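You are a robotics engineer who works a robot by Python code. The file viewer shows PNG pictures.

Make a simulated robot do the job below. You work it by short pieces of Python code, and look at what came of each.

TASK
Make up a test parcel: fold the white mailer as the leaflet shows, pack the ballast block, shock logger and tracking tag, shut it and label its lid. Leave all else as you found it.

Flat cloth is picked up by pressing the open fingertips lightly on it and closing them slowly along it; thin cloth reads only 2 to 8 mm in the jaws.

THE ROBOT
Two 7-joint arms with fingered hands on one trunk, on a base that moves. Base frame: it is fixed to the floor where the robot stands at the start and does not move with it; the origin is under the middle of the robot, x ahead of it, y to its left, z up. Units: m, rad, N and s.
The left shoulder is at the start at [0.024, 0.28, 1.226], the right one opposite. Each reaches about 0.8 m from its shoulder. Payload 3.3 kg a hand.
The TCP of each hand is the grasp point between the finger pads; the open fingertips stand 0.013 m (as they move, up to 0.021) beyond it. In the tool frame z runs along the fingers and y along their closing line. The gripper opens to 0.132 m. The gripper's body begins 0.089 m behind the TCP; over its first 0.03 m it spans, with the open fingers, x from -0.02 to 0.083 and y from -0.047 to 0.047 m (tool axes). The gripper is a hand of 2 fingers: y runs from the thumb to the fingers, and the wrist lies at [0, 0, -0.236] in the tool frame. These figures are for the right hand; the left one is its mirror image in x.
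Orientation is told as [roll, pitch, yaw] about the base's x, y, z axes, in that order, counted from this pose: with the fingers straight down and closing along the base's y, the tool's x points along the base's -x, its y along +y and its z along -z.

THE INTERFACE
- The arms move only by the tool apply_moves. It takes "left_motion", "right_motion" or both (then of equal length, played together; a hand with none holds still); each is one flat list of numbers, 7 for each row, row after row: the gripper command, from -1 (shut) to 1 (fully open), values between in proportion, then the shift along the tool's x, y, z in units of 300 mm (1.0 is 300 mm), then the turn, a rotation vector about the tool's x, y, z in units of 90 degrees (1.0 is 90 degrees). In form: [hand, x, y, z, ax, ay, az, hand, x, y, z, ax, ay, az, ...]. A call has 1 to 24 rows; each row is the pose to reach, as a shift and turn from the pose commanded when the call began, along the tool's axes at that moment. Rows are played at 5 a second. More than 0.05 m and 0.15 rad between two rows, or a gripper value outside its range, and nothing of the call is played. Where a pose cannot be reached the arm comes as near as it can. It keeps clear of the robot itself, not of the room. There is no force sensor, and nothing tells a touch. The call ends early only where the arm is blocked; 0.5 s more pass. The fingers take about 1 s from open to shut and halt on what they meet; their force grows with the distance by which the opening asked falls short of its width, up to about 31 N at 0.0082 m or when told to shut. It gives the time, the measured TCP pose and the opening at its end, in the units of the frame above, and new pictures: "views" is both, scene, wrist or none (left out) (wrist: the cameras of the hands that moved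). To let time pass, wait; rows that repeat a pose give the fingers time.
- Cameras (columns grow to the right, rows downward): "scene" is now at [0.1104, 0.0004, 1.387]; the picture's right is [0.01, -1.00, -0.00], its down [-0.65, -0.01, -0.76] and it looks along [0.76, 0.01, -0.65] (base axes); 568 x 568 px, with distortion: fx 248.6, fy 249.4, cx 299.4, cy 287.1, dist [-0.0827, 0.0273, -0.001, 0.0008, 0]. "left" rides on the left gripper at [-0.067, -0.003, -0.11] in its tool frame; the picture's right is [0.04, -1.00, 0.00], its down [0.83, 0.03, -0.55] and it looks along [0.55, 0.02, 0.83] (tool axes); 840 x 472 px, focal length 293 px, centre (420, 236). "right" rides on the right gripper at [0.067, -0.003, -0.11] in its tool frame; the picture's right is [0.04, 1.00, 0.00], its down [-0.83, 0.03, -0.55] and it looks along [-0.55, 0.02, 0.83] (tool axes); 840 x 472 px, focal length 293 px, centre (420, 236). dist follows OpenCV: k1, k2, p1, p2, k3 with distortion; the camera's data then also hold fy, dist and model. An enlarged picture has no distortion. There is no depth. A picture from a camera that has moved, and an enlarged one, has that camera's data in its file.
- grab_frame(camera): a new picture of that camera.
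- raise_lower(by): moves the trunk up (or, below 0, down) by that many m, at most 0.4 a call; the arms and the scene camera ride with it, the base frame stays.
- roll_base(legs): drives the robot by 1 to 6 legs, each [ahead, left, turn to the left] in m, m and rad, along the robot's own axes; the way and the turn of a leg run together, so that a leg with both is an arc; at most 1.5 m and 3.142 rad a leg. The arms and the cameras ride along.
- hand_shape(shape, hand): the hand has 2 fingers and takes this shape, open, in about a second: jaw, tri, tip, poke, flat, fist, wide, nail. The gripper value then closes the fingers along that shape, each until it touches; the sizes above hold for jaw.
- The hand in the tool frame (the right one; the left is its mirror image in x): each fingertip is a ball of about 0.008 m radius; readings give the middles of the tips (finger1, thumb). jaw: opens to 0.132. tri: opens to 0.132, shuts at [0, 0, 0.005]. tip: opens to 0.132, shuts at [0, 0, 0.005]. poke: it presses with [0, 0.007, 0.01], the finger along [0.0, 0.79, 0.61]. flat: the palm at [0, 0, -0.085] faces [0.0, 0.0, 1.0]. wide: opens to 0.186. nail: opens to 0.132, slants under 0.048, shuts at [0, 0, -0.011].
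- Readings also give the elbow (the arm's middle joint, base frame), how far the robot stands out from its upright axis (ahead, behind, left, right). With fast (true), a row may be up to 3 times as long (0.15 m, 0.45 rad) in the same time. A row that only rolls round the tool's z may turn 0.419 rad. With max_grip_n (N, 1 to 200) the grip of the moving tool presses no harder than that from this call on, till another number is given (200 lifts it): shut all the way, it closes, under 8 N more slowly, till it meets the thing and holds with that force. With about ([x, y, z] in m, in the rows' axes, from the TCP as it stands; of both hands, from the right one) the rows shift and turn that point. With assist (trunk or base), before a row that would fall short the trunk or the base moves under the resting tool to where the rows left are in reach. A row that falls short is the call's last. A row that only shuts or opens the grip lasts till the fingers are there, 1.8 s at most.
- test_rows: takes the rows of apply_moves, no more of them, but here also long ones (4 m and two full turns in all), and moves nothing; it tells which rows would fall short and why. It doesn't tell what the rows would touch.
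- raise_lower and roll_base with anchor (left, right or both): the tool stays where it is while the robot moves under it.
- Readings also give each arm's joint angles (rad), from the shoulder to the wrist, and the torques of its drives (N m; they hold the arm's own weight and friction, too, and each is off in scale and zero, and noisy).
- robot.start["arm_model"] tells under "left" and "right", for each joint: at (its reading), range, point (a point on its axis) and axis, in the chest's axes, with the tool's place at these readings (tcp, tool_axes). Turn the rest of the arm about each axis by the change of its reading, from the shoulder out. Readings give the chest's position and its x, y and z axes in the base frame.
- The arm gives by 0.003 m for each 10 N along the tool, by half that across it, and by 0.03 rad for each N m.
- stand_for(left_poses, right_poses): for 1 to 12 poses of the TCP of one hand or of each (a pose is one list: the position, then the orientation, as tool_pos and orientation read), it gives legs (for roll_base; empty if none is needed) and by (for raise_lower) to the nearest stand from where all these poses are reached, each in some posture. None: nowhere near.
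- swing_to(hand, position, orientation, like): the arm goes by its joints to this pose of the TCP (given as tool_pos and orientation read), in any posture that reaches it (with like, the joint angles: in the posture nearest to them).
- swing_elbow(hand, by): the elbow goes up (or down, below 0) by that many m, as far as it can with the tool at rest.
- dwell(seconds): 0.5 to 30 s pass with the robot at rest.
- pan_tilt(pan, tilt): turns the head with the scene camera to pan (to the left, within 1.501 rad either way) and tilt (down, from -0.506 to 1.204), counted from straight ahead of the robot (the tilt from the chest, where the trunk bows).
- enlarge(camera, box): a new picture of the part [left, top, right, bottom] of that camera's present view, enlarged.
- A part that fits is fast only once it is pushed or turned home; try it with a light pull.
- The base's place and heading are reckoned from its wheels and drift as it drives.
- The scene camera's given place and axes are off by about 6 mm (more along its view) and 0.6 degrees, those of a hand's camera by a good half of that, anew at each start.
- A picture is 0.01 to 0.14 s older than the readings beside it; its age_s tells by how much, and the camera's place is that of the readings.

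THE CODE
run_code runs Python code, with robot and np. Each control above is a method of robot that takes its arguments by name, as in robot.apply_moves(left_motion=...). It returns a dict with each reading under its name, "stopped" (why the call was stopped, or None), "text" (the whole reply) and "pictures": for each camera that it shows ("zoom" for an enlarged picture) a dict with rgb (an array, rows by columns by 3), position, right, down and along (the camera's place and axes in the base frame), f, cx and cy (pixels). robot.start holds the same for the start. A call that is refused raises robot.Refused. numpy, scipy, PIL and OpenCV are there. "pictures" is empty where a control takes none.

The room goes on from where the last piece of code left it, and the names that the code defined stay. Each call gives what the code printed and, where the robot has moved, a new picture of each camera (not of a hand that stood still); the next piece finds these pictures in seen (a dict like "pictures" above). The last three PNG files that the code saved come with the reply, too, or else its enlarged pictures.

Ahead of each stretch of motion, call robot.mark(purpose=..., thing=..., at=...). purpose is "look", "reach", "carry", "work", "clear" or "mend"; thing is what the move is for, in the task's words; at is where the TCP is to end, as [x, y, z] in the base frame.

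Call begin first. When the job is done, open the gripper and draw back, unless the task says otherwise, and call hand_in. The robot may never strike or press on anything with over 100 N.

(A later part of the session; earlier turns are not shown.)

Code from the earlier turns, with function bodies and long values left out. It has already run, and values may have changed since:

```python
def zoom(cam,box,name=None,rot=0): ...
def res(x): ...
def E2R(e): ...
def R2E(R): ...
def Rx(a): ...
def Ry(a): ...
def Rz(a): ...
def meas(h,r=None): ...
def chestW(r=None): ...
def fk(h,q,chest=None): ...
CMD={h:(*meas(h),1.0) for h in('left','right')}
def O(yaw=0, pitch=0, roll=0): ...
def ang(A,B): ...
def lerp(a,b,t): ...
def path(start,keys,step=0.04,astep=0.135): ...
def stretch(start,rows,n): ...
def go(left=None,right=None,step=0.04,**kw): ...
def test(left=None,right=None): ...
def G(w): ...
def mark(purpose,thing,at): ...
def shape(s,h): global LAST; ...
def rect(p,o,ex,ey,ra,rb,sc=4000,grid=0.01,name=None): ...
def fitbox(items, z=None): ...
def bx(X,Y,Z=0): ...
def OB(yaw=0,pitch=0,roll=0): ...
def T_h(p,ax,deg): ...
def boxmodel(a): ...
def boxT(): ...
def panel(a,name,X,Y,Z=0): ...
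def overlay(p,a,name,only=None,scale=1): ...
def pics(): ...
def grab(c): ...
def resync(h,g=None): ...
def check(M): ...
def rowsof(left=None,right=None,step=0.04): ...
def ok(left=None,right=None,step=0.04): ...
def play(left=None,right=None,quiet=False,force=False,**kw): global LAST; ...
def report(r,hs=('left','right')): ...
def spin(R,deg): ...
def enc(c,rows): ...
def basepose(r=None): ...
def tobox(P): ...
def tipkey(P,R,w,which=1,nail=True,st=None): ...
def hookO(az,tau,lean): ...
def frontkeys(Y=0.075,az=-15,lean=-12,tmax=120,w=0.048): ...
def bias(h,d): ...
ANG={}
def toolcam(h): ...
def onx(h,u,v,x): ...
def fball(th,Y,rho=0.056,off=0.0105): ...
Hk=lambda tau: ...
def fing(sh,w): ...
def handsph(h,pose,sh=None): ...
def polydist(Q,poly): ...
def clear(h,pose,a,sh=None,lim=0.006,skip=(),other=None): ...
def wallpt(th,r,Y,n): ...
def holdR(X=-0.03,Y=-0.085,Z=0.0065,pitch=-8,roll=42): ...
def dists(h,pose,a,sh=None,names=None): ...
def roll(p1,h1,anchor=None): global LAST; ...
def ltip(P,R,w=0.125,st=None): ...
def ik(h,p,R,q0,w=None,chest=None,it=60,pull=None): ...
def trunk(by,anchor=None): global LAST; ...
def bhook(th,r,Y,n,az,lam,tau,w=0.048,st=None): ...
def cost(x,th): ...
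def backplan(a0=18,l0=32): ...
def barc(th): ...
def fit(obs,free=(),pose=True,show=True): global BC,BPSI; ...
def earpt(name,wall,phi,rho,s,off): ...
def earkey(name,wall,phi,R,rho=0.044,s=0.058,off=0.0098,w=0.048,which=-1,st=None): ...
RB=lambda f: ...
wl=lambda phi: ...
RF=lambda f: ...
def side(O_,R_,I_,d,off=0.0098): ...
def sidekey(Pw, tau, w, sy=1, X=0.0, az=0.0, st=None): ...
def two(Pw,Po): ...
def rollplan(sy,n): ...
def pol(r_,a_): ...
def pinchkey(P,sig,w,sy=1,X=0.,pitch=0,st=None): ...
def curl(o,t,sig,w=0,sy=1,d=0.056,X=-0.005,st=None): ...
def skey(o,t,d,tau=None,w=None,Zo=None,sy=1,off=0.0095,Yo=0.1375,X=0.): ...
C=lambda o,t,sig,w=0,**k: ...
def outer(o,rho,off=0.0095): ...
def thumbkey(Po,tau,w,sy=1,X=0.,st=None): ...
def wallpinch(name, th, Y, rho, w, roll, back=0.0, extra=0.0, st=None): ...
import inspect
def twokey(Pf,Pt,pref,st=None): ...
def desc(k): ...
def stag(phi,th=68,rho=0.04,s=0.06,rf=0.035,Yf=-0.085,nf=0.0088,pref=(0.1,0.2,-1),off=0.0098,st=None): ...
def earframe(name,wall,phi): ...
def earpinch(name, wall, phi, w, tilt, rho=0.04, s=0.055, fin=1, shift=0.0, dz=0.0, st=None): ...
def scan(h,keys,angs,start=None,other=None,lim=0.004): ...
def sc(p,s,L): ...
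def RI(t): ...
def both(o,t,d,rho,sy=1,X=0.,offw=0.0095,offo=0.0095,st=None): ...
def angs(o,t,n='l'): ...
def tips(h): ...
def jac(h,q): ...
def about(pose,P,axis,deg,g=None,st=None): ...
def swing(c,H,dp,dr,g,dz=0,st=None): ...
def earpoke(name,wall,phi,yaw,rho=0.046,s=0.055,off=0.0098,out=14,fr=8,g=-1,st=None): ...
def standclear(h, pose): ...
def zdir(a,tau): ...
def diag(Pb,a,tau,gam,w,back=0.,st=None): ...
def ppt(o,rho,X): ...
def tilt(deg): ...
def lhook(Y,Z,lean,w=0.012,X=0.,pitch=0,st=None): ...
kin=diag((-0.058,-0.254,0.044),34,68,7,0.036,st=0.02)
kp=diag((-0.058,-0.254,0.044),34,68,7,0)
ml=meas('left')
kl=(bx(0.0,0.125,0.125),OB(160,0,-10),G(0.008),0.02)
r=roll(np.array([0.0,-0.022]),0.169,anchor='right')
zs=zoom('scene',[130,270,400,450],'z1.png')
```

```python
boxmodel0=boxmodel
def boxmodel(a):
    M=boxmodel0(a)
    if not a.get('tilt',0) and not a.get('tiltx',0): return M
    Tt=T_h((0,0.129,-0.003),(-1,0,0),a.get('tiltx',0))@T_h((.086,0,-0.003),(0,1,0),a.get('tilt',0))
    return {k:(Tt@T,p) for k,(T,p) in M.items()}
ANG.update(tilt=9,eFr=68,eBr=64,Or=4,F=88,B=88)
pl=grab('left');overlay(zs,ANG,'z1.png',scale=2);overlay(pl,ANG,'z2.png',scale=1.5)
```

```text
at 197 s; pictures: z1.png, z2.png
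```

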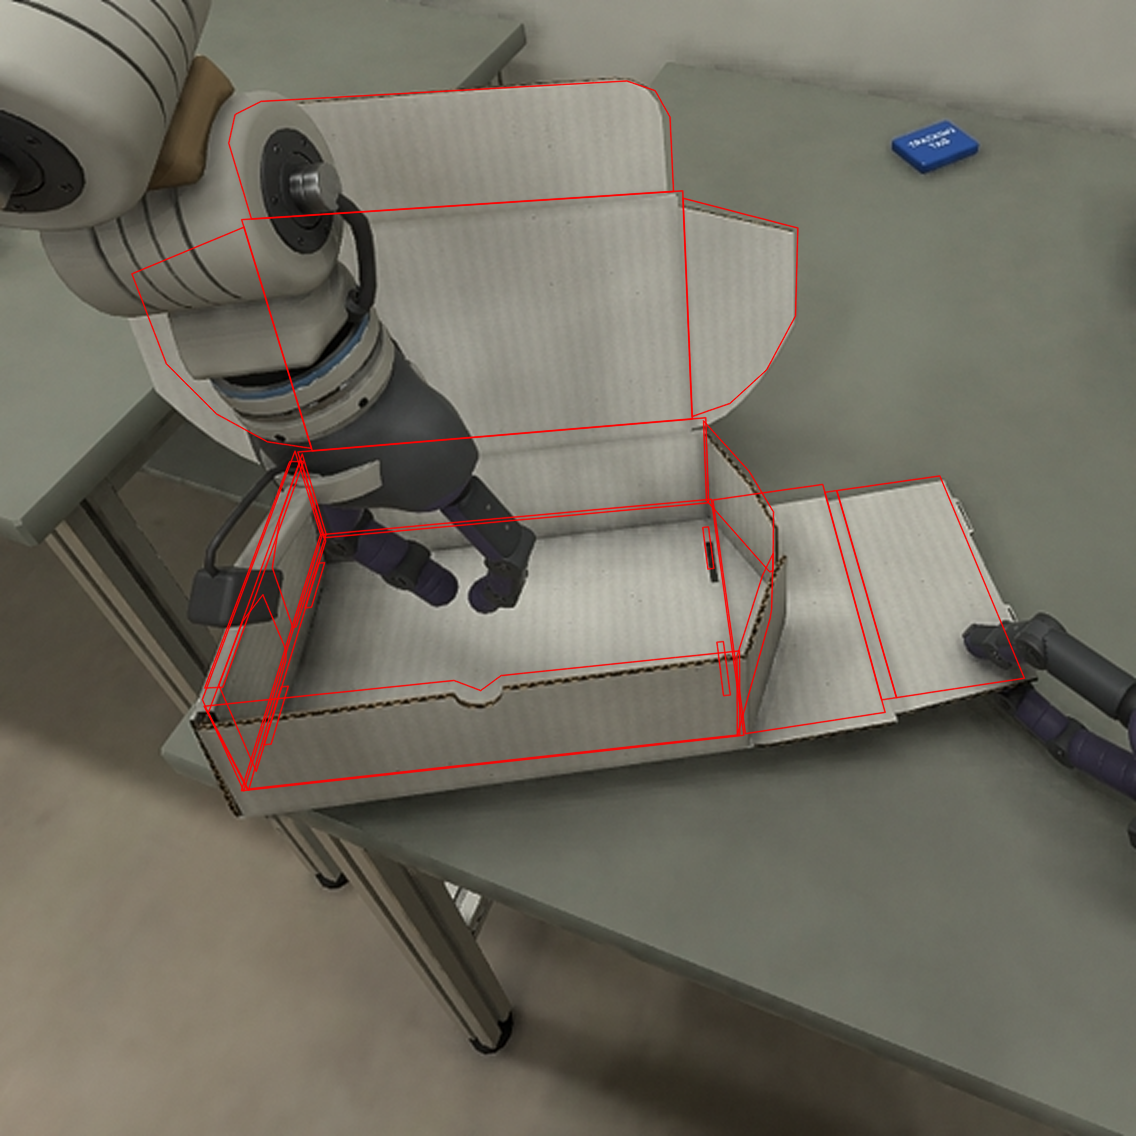

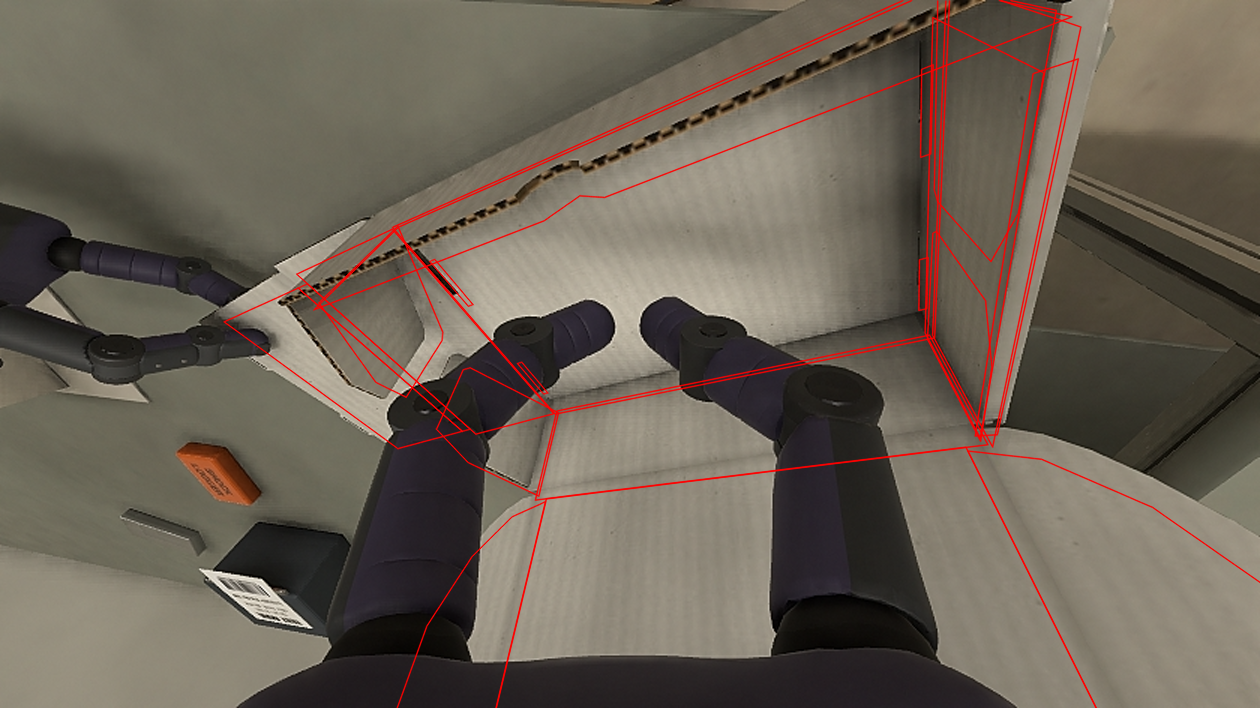

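```python
obs=sc(zs,2,[(1035,680,'Ir',-.078,-.279),(943,478,'Ir',.078,-.279),(896,720,'Or',-.0837,-.2015),(192,718,'Ol',-.0837,.2015,-.0015),(238,815,'base',-.0845,.129,-.003),(746,656,'F',-.156,-.1245,-.0015),(707,428,'B',.156,-.1245),(785,557,'eFr',-.138,-.2017,-.0015),(710,542,'base',.0604,-.1203),(715,581,'base',.0265,-.1203),(752,745,'base',-.0845,-.1265,-.003)])
obs+=sc(pl,1.5,[(280,301,'F',-.156,-.1245,-.0015),(455,293,'base',-.0265,-.1203),(384,398,'eFr',-.138,-.2017,-.0015),(427,338,'eFr',-.088,-.2017,-.0015),(367,218,'Or',-.0837,-.1275),(273,266,'Or',-.0837,-.2015),(921,312,'base',.083,.118),(1003,427,'Ol',.0837,.2015,-.0015)])
fit(obs,free=('F','eFr','B','tilt','Or'))
overlay(zs,ANG,'z1.png',scale=2)
for n,sx in(('eFr',-1),('eBr',1)):
    print(n,[tobox(panel(ANG,n,sx*x,-y)).round(3) for x,y in((.088,.2017),(.138,.2017),(.150,.1765))])
print(tips('right'))
```

```text
BC [0.3691 0.1687] yaw 17.62 {'F': 85.6, 'eFr': 67.3, 'B': 89.0, 'tilt': 12.0, 'Or': 4.1} res [1.4 1.8 1.9 2.  1.6 1.8 0.4 1.2 1.8 0.7 1.1 1.  1.7 1.5 2.9 0.7 2.1 1.6 1.2] 
cam [[-0.3 -0.2  1.5  6.9  2.3  0.2]
 [ 0.3  0.2 -0.   1.8 -1.5 -0.1]]
eFr [array([-0.009, -0.153,  0.028]), array([-0.002, -0.153,  0.077]), array([-0.024, -0.143,  0.092])]
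eBr [array([ 0.017, -0.157,  0.018]), array([ 0.029, -0.157,  0.067]), array([ 0.053, -0.146,  0.073])]
[array([-0.0531, -0.257 ,  0.0335]), array([-0.0487, -0.2531,  0.0491])]
at 197 s; pictures: z1.png
```

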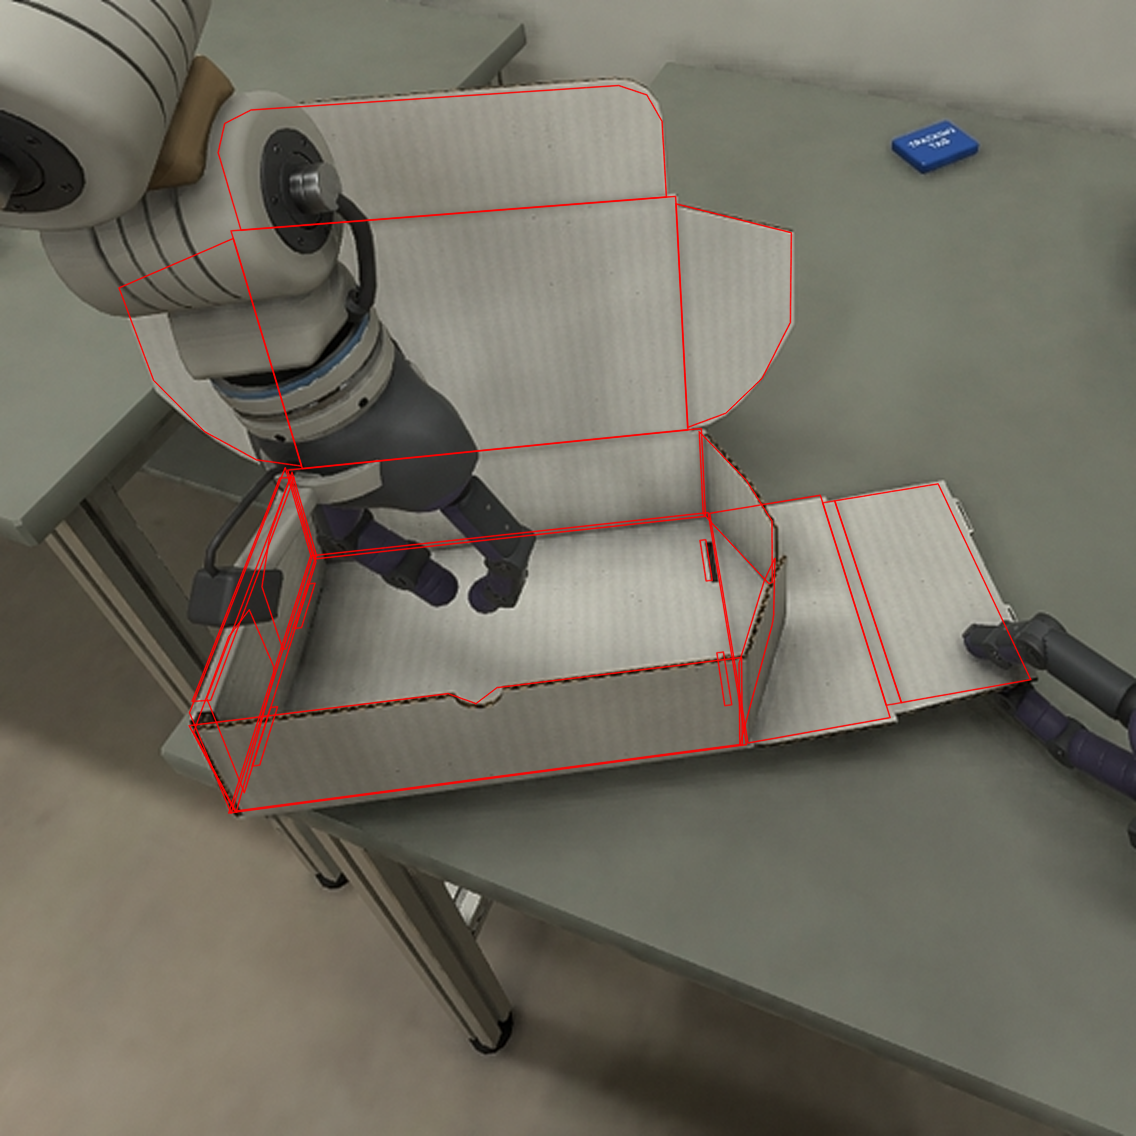

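```python
def lh(Y,Z,lean,w,tl,X=0.,st=None):
    a=dict(ANG,tilt=tl);P=panel(a,'base',X,Y,Z);R=OB(90,tl*0.6,-lean);k=(P-0.005*R[:,2],R,G(w));return k if st is None else k+(st,)
LH=[(bx(0.0,-0.09,0.135),OB(120,4,-14),G(0.02)),lh(-0.172,0.095,17,0.028,12),lh(-0.175,0.032,15,0.028,12,st=0.025),lh(-0.145,0.028,12,0.024,12,st=0.015),lh(-0.118,0.018,8,0.014,12,st=0.014),lh(-0.117,0.008,8,0.012,12,st=0.01),lh(-0.117,0.007,8,0.012,6,st=0.01),lh(-0.117,0.0,8,0.012,0,st=0.007)]
AA=[ANG,ANG,ANG,dict(ANG,eFr=85,eBr=85,_end=1),dict(ANG,eFr=112,eBr=112,_end=1),dict(ANG,eFr=118,eBr=118,_end=1),dict(ANG,eFr=118,eBr=118,tilt=6,Or=11,_end=1),dict(ANG,eFr=120,eBr=120,tilt=0,Or=18,_end=1)]
scan('left',LH,AA);print(ok(left=LH))
```

```text
0 6 box [ 0.    -0.09   0.135] z [-0.07 -0.24 -0.97] yaw 119 w 0.02 []
1 4 box [ 0.023 -0.171  0.115] z [-0.13 -0.29 -0.95] yaw 88 w 0.028 []
2 3 box [ 0.01  -0.174  0.054] z [-0.13 -0.26 -0.96] yaw 88 w 0.028 []
3 3 box [ 0.009 -0.144  0.05 ] z [-0.13 -0.21 -0.97] yaw 88 w 0.024 [{'eFr': 'fp-6o', 'eBr': 'tm-1o'}]
4 3 box [ 0.007 -0.117  0.04 ] z [-0.13 -0.14 -0.98] yaw 89 w 0.014 [{'eFr': 'fp-10o', 'eBr': 'tp-5o'}]
5 2 box [ 0.005 -0.116  0.031] z [-0.13 -0.14 -0.98] yaw 89 w 0.012 [{'base': 'ftip-1i', 'eFr': 'fp-6o', 'eBr': 'tp-3o'}]
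6 2 box [ 0.002 -0.116  0.021] z [-0.06 -0.14 -0.99] yaw 89 w 0.012 [{'base': 'ftip-1i', 'eFr': 'fp-5o', 'eBr': 'tp-4o'}]
7 3 box [ 0.    -0.116  0.005] z [ 0.   -0.14 -0.99] yaw 90 w 0.012 [{'base': 'ftip-8i', 'eFr': 'fp-2o', 'eBr': 'tp-4o', 'Or': 'ttip+2i', 'table': 'ftip-5'}]
True
at 197 s; pictures: scene
```

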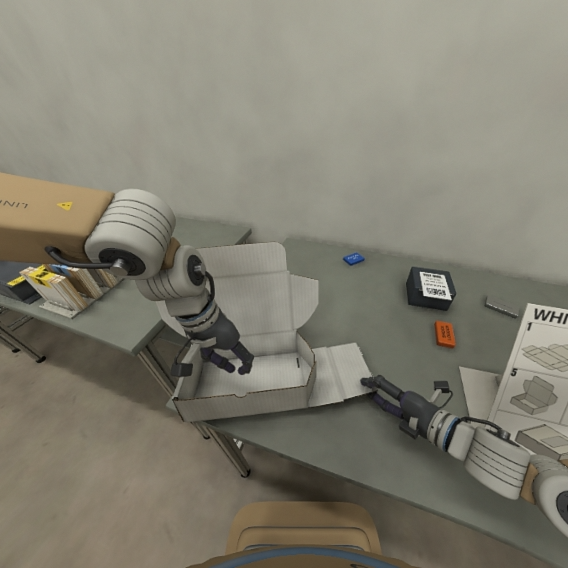

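```python
mark('reach','right ears of the mailer',LH[2][0])
go(left=LH[:3])
pl=grab('left');overlay(pl,ANG,'z2.png',scale=1.2,only=['eFr','eBr','base']);zs=zoom('scene',[250,310,380,430],'z1.png')
```

```text
left pos [0.4303 0.0062 0.8337] err [-0.6  0.1 -1.2] rot [-0.1 -0.1 -0. ] w 0.0272 q [ 1.77 -0.27 -2.26  0.99 -0.69  0.64  0.08] tau [13.9  1.8  3.1 -4.2  0.5  0.1 -0.4]
right pos [ 0.3953 -0.0936  0.8244] err [ 0.2 -0.2  0. ] rot [-0.1 -0.1 -0. ] w 0.0001 q [ 0.86  0.95 -2.01  2.15  0.7  -0.42 -2.5 ] tau [ 5.6  2.6  3.2  3.7  1.2  0.6 -0.4]
t 200.1
at 200 s; pictures: scene, left, z2.png, z1.png
```

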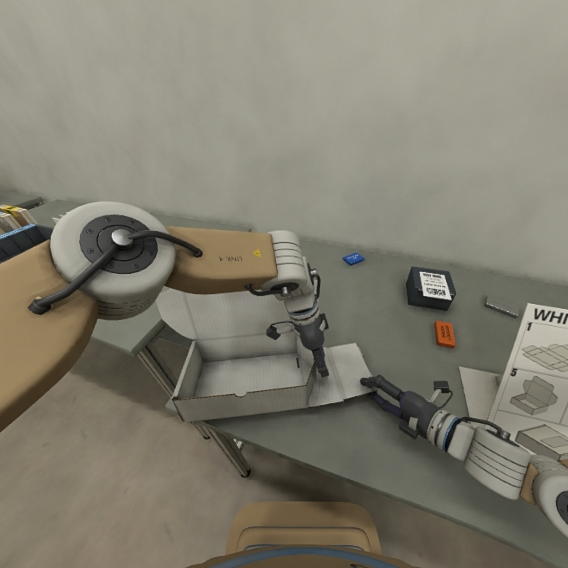

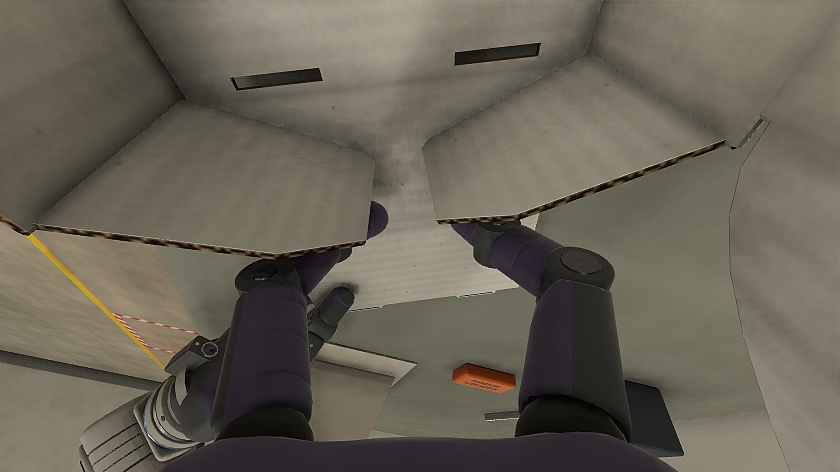

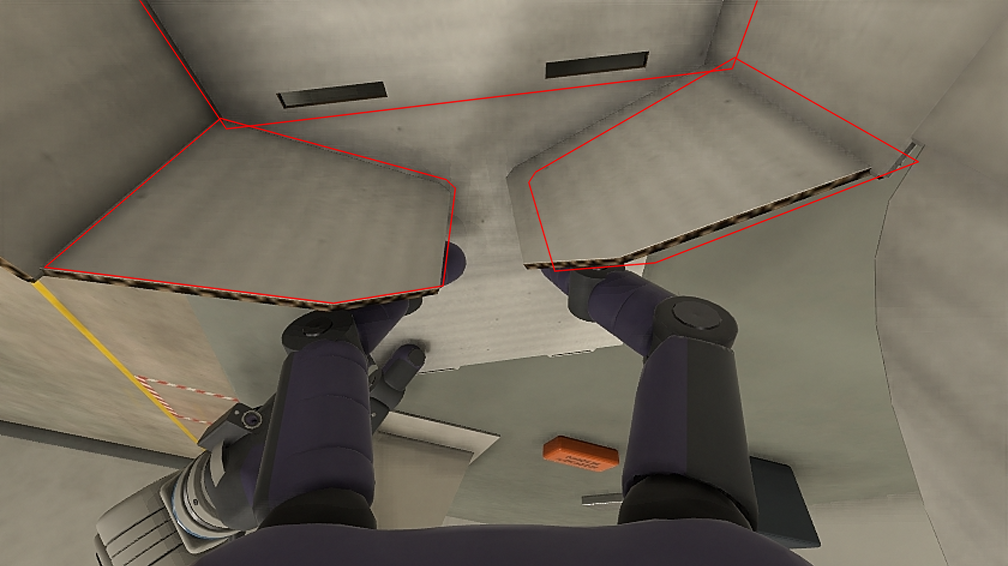

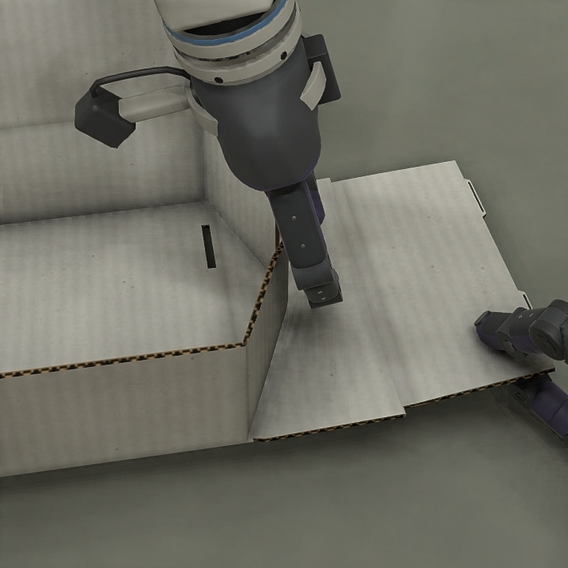

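```python
K=[lh(-0.145,0.028,12,0.024,12,X=-0.002,st=0.015),lh(-0.118,0.02,7,0.014,12,X=-0.002,st=0.014),lh(-0.116,0.009,6,0.012,12,X=-0.002,st=0.011)]
mark('work','right ears of the mailer',K[-1][0])
go(left=K)
a=dict(ANG,eFr=118,eBr=118)
pl=grab('left');overlay(pl,a,'z2.png',scale=1.2,only=['eFr','eBr','base','sar','sbr']);zs=zoom('scene',[160,290,390,430]);overlay(zs,a,'z1.png',scale=2)
```

```text
left pos [0.4081 0.0604 0.8112] err [ 1.2  0.9 -1.8] rot [ 0.1 -0.1 -0.4] w 0.008 q [ 1.75 -0.22 -2.22  1.07 -0.9   0.57 -0.02] tau [13.6  1.3  2.2 -3.7 -0.   0.1 -0.3]
right pos [ 0.3954 -0.0934  0.8244] err [0.4 0.  0. ] rot [0. 0. 0.] w 0.0001 q [ 0.87  0.96 -2.    2.16  0.7  -0.43 -2.5 ] tau [ 5.4  3.6  3.6  3.3  1.4  0.4 -0.4]
t 201.9
at 202 s; pictures: scene, left, z2.png, z1.png
```

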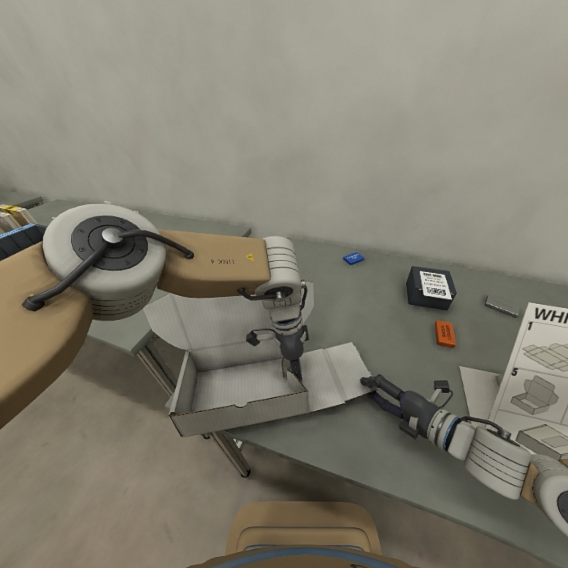

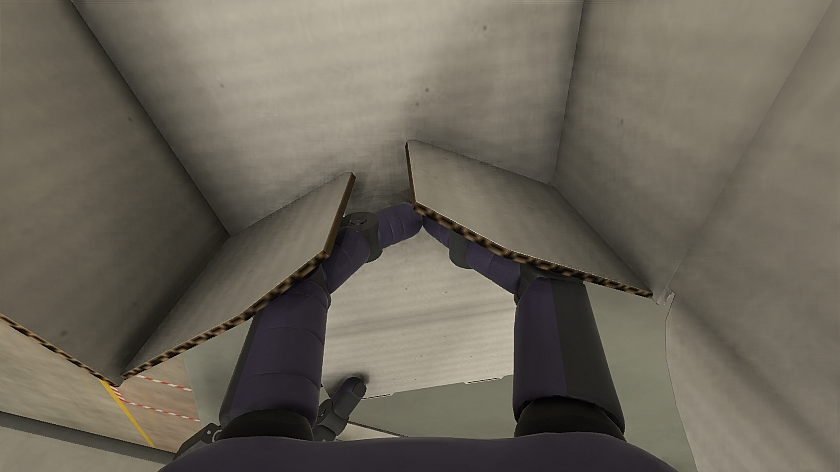

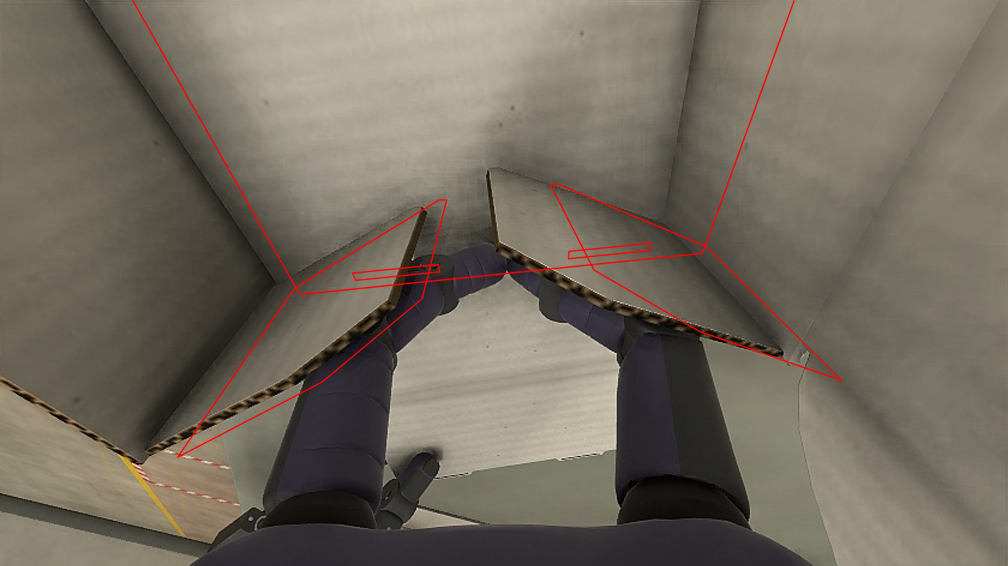

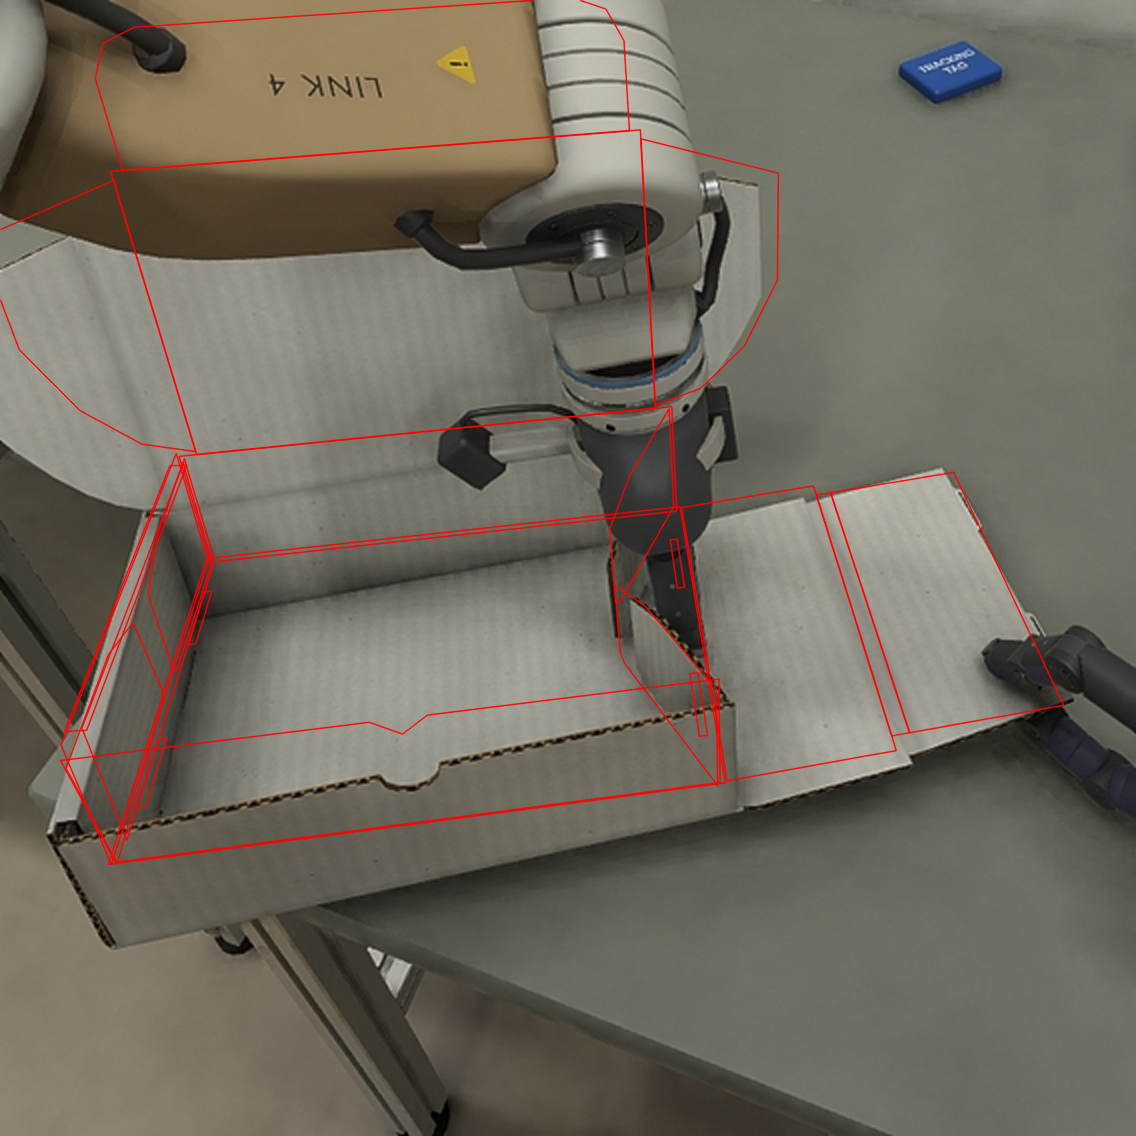

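```python
ANG.update(eFr=122,eBr=112)
obs=sc(zs,2,[(1071,702,'Ir',-.078,-.279),(942,467,'Ir',.078,-.279),(911,764,'Or',-.0837,-.2015),(803,498,'Or',.0837,-.2015),(50,837,'Ol',-.0837,.2015,-.0015),(112,946,'base',-.0845,.129,-.003),(733,704,'F',-.156,-.1245,-.0015),(743,810,'base',-.0845,-.1265,-.003),(146,513,'Ol',.0837,.2015,-.0015)])
obs+=sc(pl,1.2,[(141,463,'F',-.156,-.1245,-.0015),(276,284,'base',-.083,-.123),(665,220,'base',.083,-.123),(423,209,'eFr',-.088,-.2017,-.0015),(489,169,'eBr',.088,-.2017,-.0015),(499,247,'eBr',.138,-.2017,-.0015),(789,360,'B',.156,-.1245,-.0015)])
fit(obs,free=('F','eFr','eBr','B','tilt','Or'))
print(tips('left'),tips('right'),desc(CMD['left']),desc(CMD['right']))
```

```text
BC [0.3466 0.1653] yaw 22.06 {'F': 88.2, 'eFr': 109.5, 'eBr': 116.5, 'B': 91.6, 'tilt': 11.7, 'Or': 5.0} res [1.2 1.4 1.1 1.6 1.6 2.7 0.4 1.4 1.2 1.4 1.8 1.2 0.6 1.  0.2 0.5] 
cam [[-2.  -0.3  3.   5.8  2.5  1.3]
 [ 2.   0.3  1.3 -0.8 -1.9 -0.5]]
[array([ 0.01  , -0.1208,  0.0283]), array([ 0.0268, -0.1217,  0.026 ])] [array([-0.0504, -0.2575,  0.0335]), array([-0.0458, -0.254 ,  0.0491])] ('box', array([ 0.016, -0.121,  0.032]), 'z', array([-0.13, -0.09, -0.99]), 'yaw', 85, 'w', 0.012) ('box', array([-0.052, -0.258,  0.043]), 'z', array([ 0.82,  0.44, -0.38]), 'yaw', 134, 'w', 0.0)
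at 202 s; pictures: none, as the robot has not moved
```

```python
Lk=[lh(-0.117,0.008,6,0.012,8,X=0.008),lh(-0.116,0.008,6,0.012,4,X=0.005),lh(-0.116,0.007,6,0.012,0,X=0.003),lh(-0.116,-0.0005,6,0.012,0,X=0.003)]
cr=CMD['right'];k19=diag(ppt(19,0.129,-0.054),30,67,19,0)
Rr=[lerp(cr,k19,f) for f in(0.3,0.65,1,1)]
RZ=[diag(ppt(o,0.129,-0.054),a,tau,o,0,st=0.022) for o,a,tau in((35,40,65),(50,48,62),(65,54,59),(79,58,54))]
for k,o in zip([k19]+RZ,(19,35,50,65,79)):
    wr=k[0]-0.236*k[1][:,2];print(o,*desc(k),standclear('right',k),clear('right',k,dict(ANG,tilt=0,Or=o),other=Lk[-1]),clear('left',Lk[-1],dict(ANG,tilt=0,Or=o,eFr=118,eBr=118)))
print(check({'left':Lk,'right':Rr}),ok(right=[k19]+RZ))
```

```text
19 box [-0.057 -0.251  0.042] z [ 0.8   0.46 -0.39] yaw 158 w 0.0 ('wrist', np.float64(0.08)) {'Ir': 'ftip-3o'} {'base': 'ftip-8i', 'eFr': 'fp-3o', 'eBr': 'tp-7o', 'Or': 'ttip+3i', 'table': 'ftip-5'}
35 box [-0.057 -0.236  0.074] z [ 0.69  0.58 -0.42] yaw 179 w 0.0 ('wrist', np.float64(0.079)) {'Ir': 'ftip-3o'} {'base': 'ftip-8i', 'eFr': 'fp-3o', 'eBr': 'tp-7o', 'Or': 'ttip+2i', 'table': 'ftip-5'}
50 box [-0.056 -0.213  0.099] z [ 0.59  0.66 -0.47] yaw -169 w 0.0 ('wrist', np.float64(0.088)) {'Ir': 'ftip-3o'} {'base': 'ftip-8i', 'eFr': 'fp-3o', 'eBr': 'tp-7o', 'Or': 'ttip+2i', 'table': 'ftip-5'}
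65 box [-0.056 -0.185  0.117] z [ 0.5   0.69 -0.52] yaw -162 w 0.0 ('wrist', np.float64(0.108)) {'Ir': 'ttip-3i'} {'base': 'ftip-8i', 'eFr': 'fp-3o', 'eBr': 'tp-7o', 'Or': 'ttip+2i', 'table': 'ftip-5'}
79 box [-0.056 -0.155  0.127] z [ 0.43  0.69 -0.59] yaw -158 w 0.0 ('wrist', np.float64(0.137)) {'Ir': 'tm-5i'} {'base': 'ftip-8i', 'eFr': 'fp-3o', 'eBr': 'tp-7o', 'Or': 'ttip+2i', 'table': 'ftip-5'}
True True
at 202 s; pictures: scene
```

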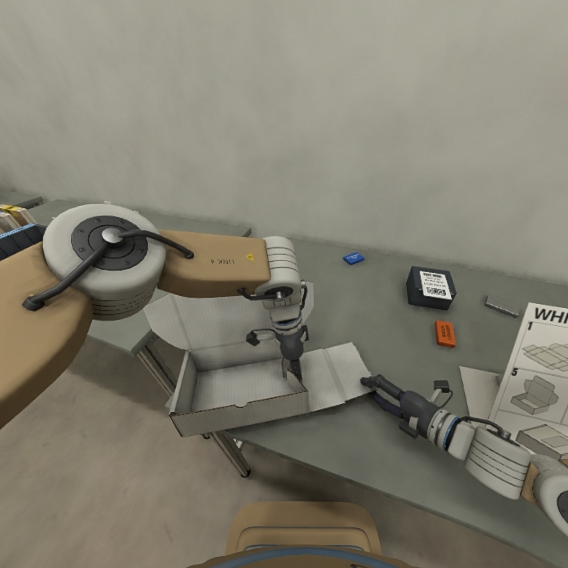

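```python
mark('work','right side wall of the mailer',RZ[1][0])
rows=path(k19,RZ[:2])
play([k[:3] for k in Lk]+[Lk[-1][:3]]*len(rows),Rr+rows)
ANG.update(tilt=0,Or=50,eFr=117,eBr=119,B=89)
print(tips('left'),tips('right'))
pl=grab('left');overlay(pl,ANG,'z2.png',scale=1.2);zs=zoom('scene',[160,290,390,450]);overlay(zs,ANG,'z1.png',scale=2)
```

```text
left pos [0.3987 0.0606 0.7945] err [6.  1.2 9. ] rot [ 0.5 -1.1 -0.1] w 0.0124 q [ 1.73 -0.16 -2.15  1.3  -0.91  0.23  0.18] tau [ 2.9 -1.1  0.5  1.6 -0.2  1.8 -0.2]
right pos [ 0.3724 -0.0547  0.8797] err [-2.  -1.4 -0.5] rot [-0.4 -0.  -0.1] w 0.0003 q [ 1.31  1.   -2.02  2.26  0.1  -0.34 -2.58] tau [ 7.  -1.   4.3  3.7  0.9  0.7 -0.3]
t 204.2  
[array([ 0.0028, -0.117 ,  0.0115]), array([ 0.0182, -0.1167,  0.0113])] [array([-0.0548, -0.2151,  0.0912]), array([-0.0568, -0.2054,  0.1027])]
at 204 s; pictures: scene, right, left, z2.png, z1.png
```

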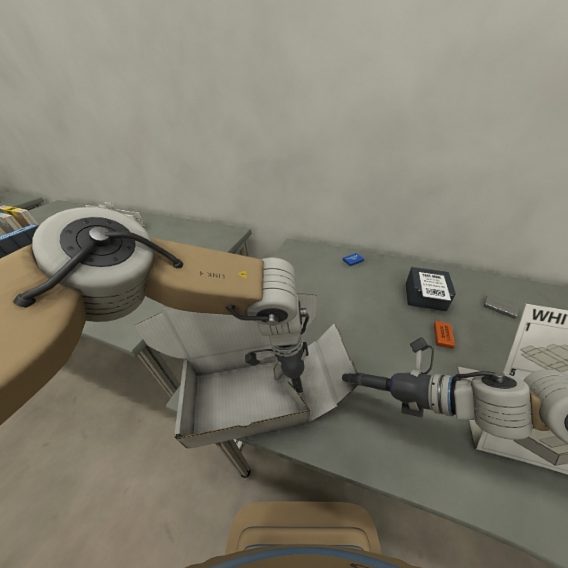

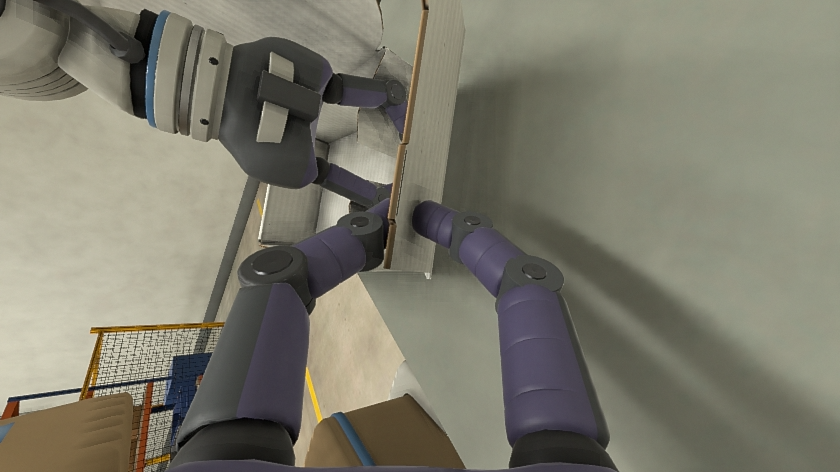

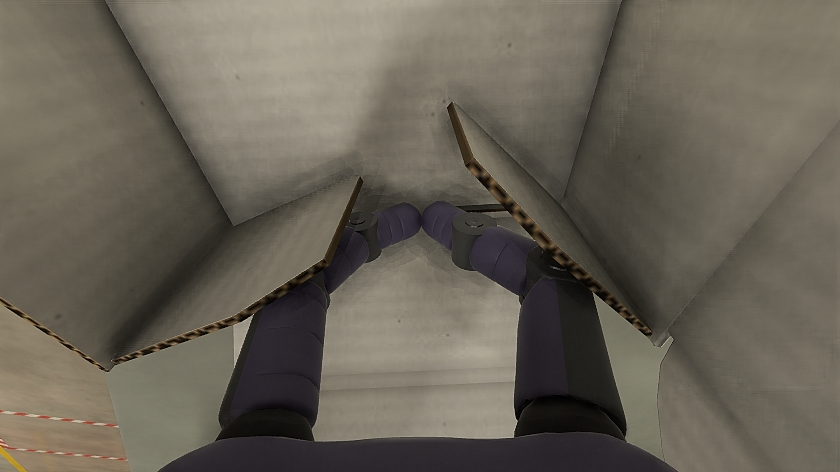

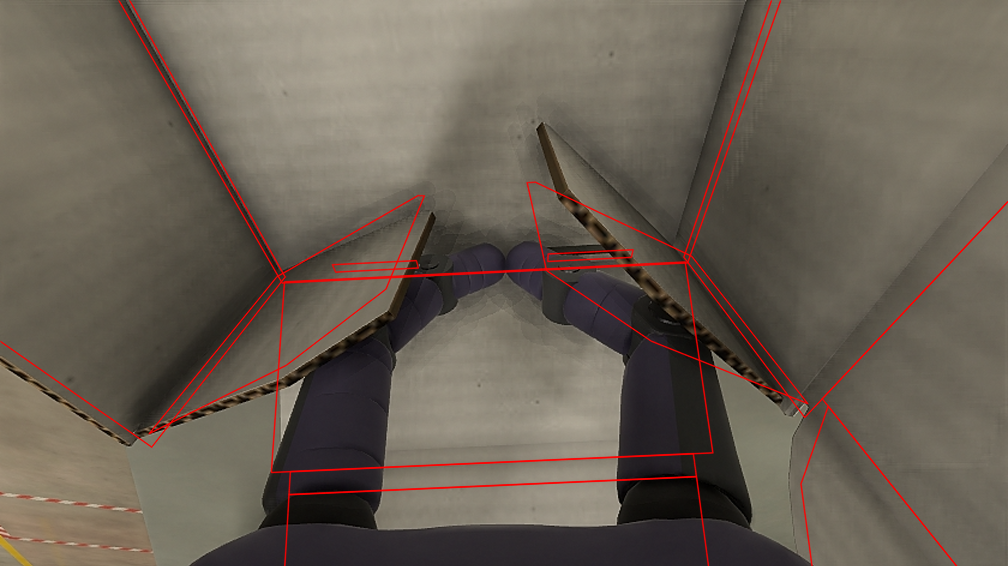

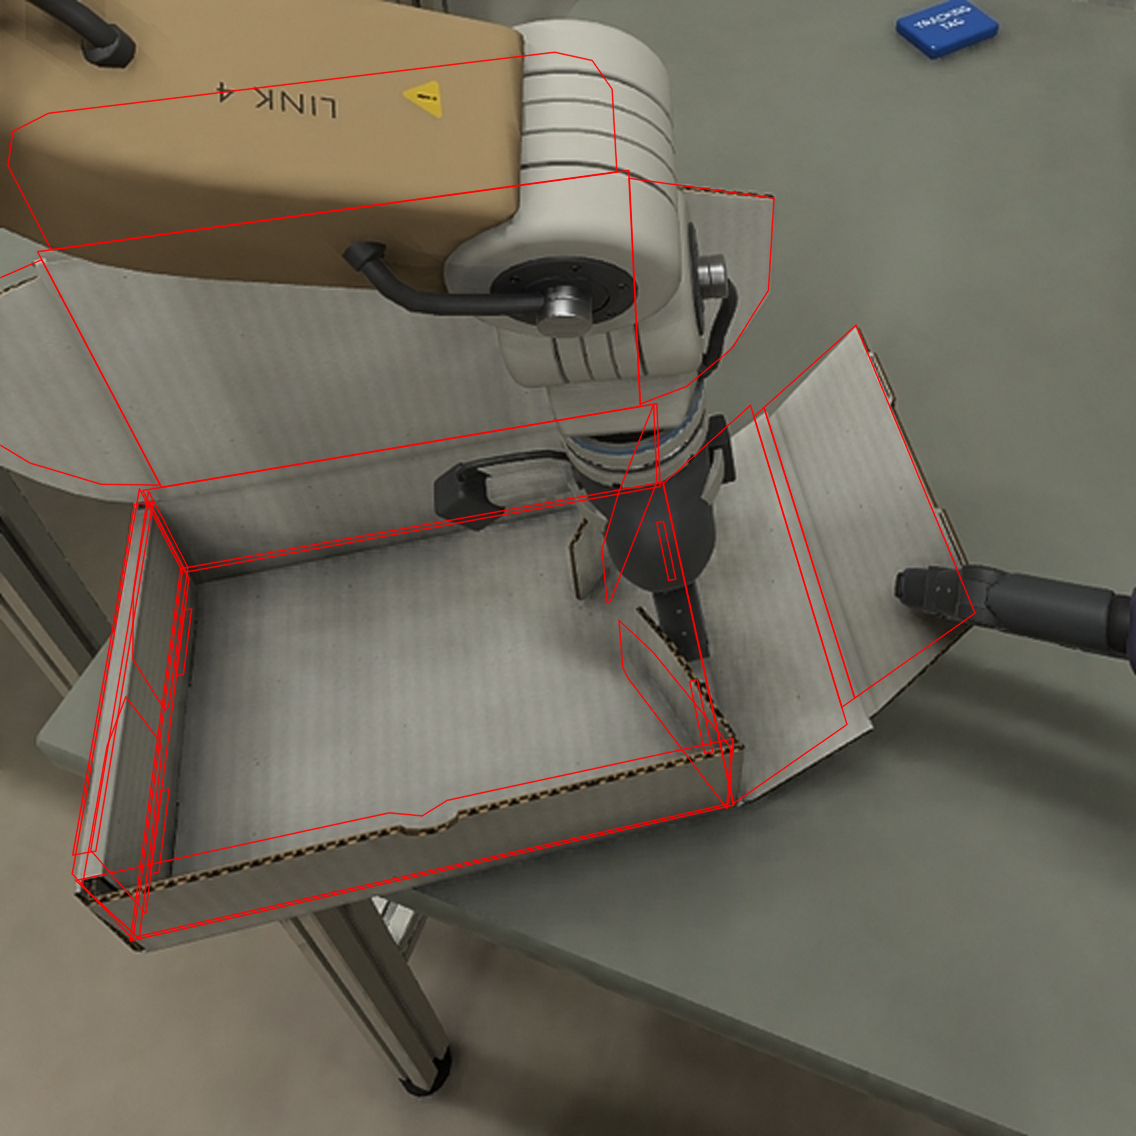

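```python
obs=sc(zs,2,[(871,728,'Or',-.0837,-.2015),(76,893,'Ol',-.0837,.2015,-.0015),(143,950,'base',-.0845,.129,-.003),(741,746,'F',-.156,-.1245,-.0015),(742,805,'base',-.0845,-.1265,-.003),(139,505,'Ol',.0837,.2015,-.0015),(856,326,'Ir',.078,-.279),(190,582,'base',.083,.118)])
obs+=sc(pl,1.2,[(131,444,'F',-.156,-.1245,-.0015),(280,270,'base',-.083,-.123),(677,243,'base',.083,-.123),(433,213,'eFr',-.088,-.2017,-.0015),(541,124,'eBr',.088,-.2017,-.0015),(789,413,'B',.156,-.1245,-.0015)])
fit(obs,free=('F','eFr','eBr','B','Or','Rr'))
RZ=[diag(ppt(o,0.128,-0.052),a,tau,o,0,st=0.022) for o,a,tau in((65,54,59),(80,58,54))]
L0=CMD['left']
def lpress(X,Y,Z,lean,yaw=90,pitch=0,st=None):
    R=OB(yaw,pitch,-lean);k=(bx(X,Y,Z)-0.005*R[:,2],R,-1);return k if st is None else k+(st,)
LK=[lpress(0.002,-0.114,0.02,6,st=0.02),lpress(0.0,-0.106,0.05,8,st=0.03),lpress(0.0,-0.085,0.075,12,st=0.035),lpress(0.0,-0.03,0.06,22),lpress(0.0,-0.008,0.018,27,st=0.03),lpress(-0.003,-0.008,0.001,27,st=0.009)]
a=dict(ANG,Or=80,Rr=0)
scan('left',LK,[dict(a,eFr=118,eBr=118,_end=1),dict(a,eFr=110,eBr=110,_end=1),dict(a,eFr=90,eBr=90,_end=1)]+[dict(a,eFr=90,eBr=90)]*3,other=RZ[-1])
print(ok(left=LK),ok(right=RZ))
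```

```text
BC [0.3422 0.1648] yaw 23.4 {'F': 87.0, 'eFr': 110.1, 'eBr': 131.8, 'B': 92.6, 'Or': 39.9, 'Rr': 15.8} res [1.2 0.7 3.7 0.4 0.8 2.1 0.3 3.4 0.8 1.7 1.9 0.4 0.3 1.9] 
cam [[-1.5  0.5  3.4  2.3  2.7 -0.1]
 [ 1.5 -0.5  1.1 -3.   0.7  1.4]]
0 2 box [ 0.002 -0.113  0.025] z [-0.   -0.1  -0.99] yaw 90 w 0.0 [{'eFr': 'fp-3o', 'eBr': 'tp-5o'}]
1 2 box [-0.    -0.105  0.055] z [ 0.   -0.14 -0.99] yaw 90 w 0.0 [{'eFr': 'fd-2o', 'eBr': 'ttip-1o'}]
2 1 box [ 0.    -0.084  0.08 ] z [ 0.   -0.21 -0.98] yaw 90 w 0.0 [{}]
3 2 box [ 0.    -0.028  0.065] z [ 0.   -0.37 -0.93] yaw 90 w 0.0 []
4 2 box [ 0.    -0.006  0.022] z [ 0.   -0.45 -0.89] yaw 90 w 0.0 [{'Rl': 'cam+4o', 'Il': 'cam+4o'}]
5 2 box [-0.003 -0.006  0.005] z [ 0.   -0.45 -0.89] yaw 90 w 0.0 [{'base': 'ftip+2i', 'Rl': 'cam+0o', 'Il': 'cam-1o'}, {'base': 'ftip-6i', 'Ol': 'cam+2i', 'Rl': 'cam-4o', 'Il': 'cam-4o', 'table': 'ftip-3'}]
True True
at 204 s; pictures: scene
```

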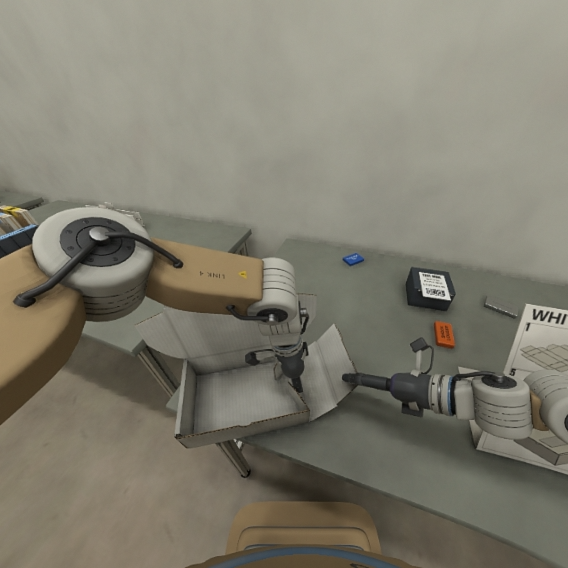

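```python
LK=[lpress(0.002,-0.114,0.02,6,st=0.02),lpress(0.0,-0.106,0.05,7,st=0.03),lpress(0.0,-0.085,0.075,9,st=0.035),lpress(0.0,-0.03,0.06,13),lpress(-0.002,-0.012,0.02,15,st=0.04)]
scan('left',LK[3:],[a,a],other=RZ[-1],start=LK[2][:3],lim=0.012)
mark('work','right side wall of the mailer',RZ[-1][0])
go(right=RZ,quiet=True)
zs0=zoom('scene',[160,290,390,450])
mark('reach','floor of the mailer',LK[-1][0])
go(left=LK)
ANG.update(Or=78,Rr=5,eFr=88,eBr=88,B=89)
pl=grab('left');overlay(pl,ANG,'z2.png',scale=1.2);zs=zoom('scene',[160,290,390,450]);overlay(zs,ANG,'z1.png',scale=2);print(tips('right'))
```

```text
0 2 box [-0.    -0.029  0.065] z [-0.   -0.22 -0.97] yaw 90 w 0.0 []
1 2 box [-0.002 -0.011  0.025] z [ 0.   -0.26 -0.97] yaw 90 w 0.0 []
left pos [0.3457 0.1568 0.8064] err [1.1 2.7 0.6] rot [ 0.  -0.3 -0.2] w 0.0 q [ 1.75  0.37 -2.11  1.88 -0.8  -0.05  0.12] tau [11.   1.2  2.7 -1.8 -0.3 -0.  -0.4]
right pos [0.3529 0.004  0.9059] err [-0.6  0.5 -2. ] rot [-0.1 -0.   0.1] w 0.0001 q [ 1.56  0.75 -1.96  2.23 -0.27 -0.31 -2.39] tau [10.  -0.3  6.   1.1  1.9 -0.2 -0.4]
t 207.8  
[array([-0.0497, -0.1543,  0.1172]), array([-0.055 , -0.1436,  0.1274])]
at 208 s; pictures: scene, right, left, z2.png, z1.png
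```

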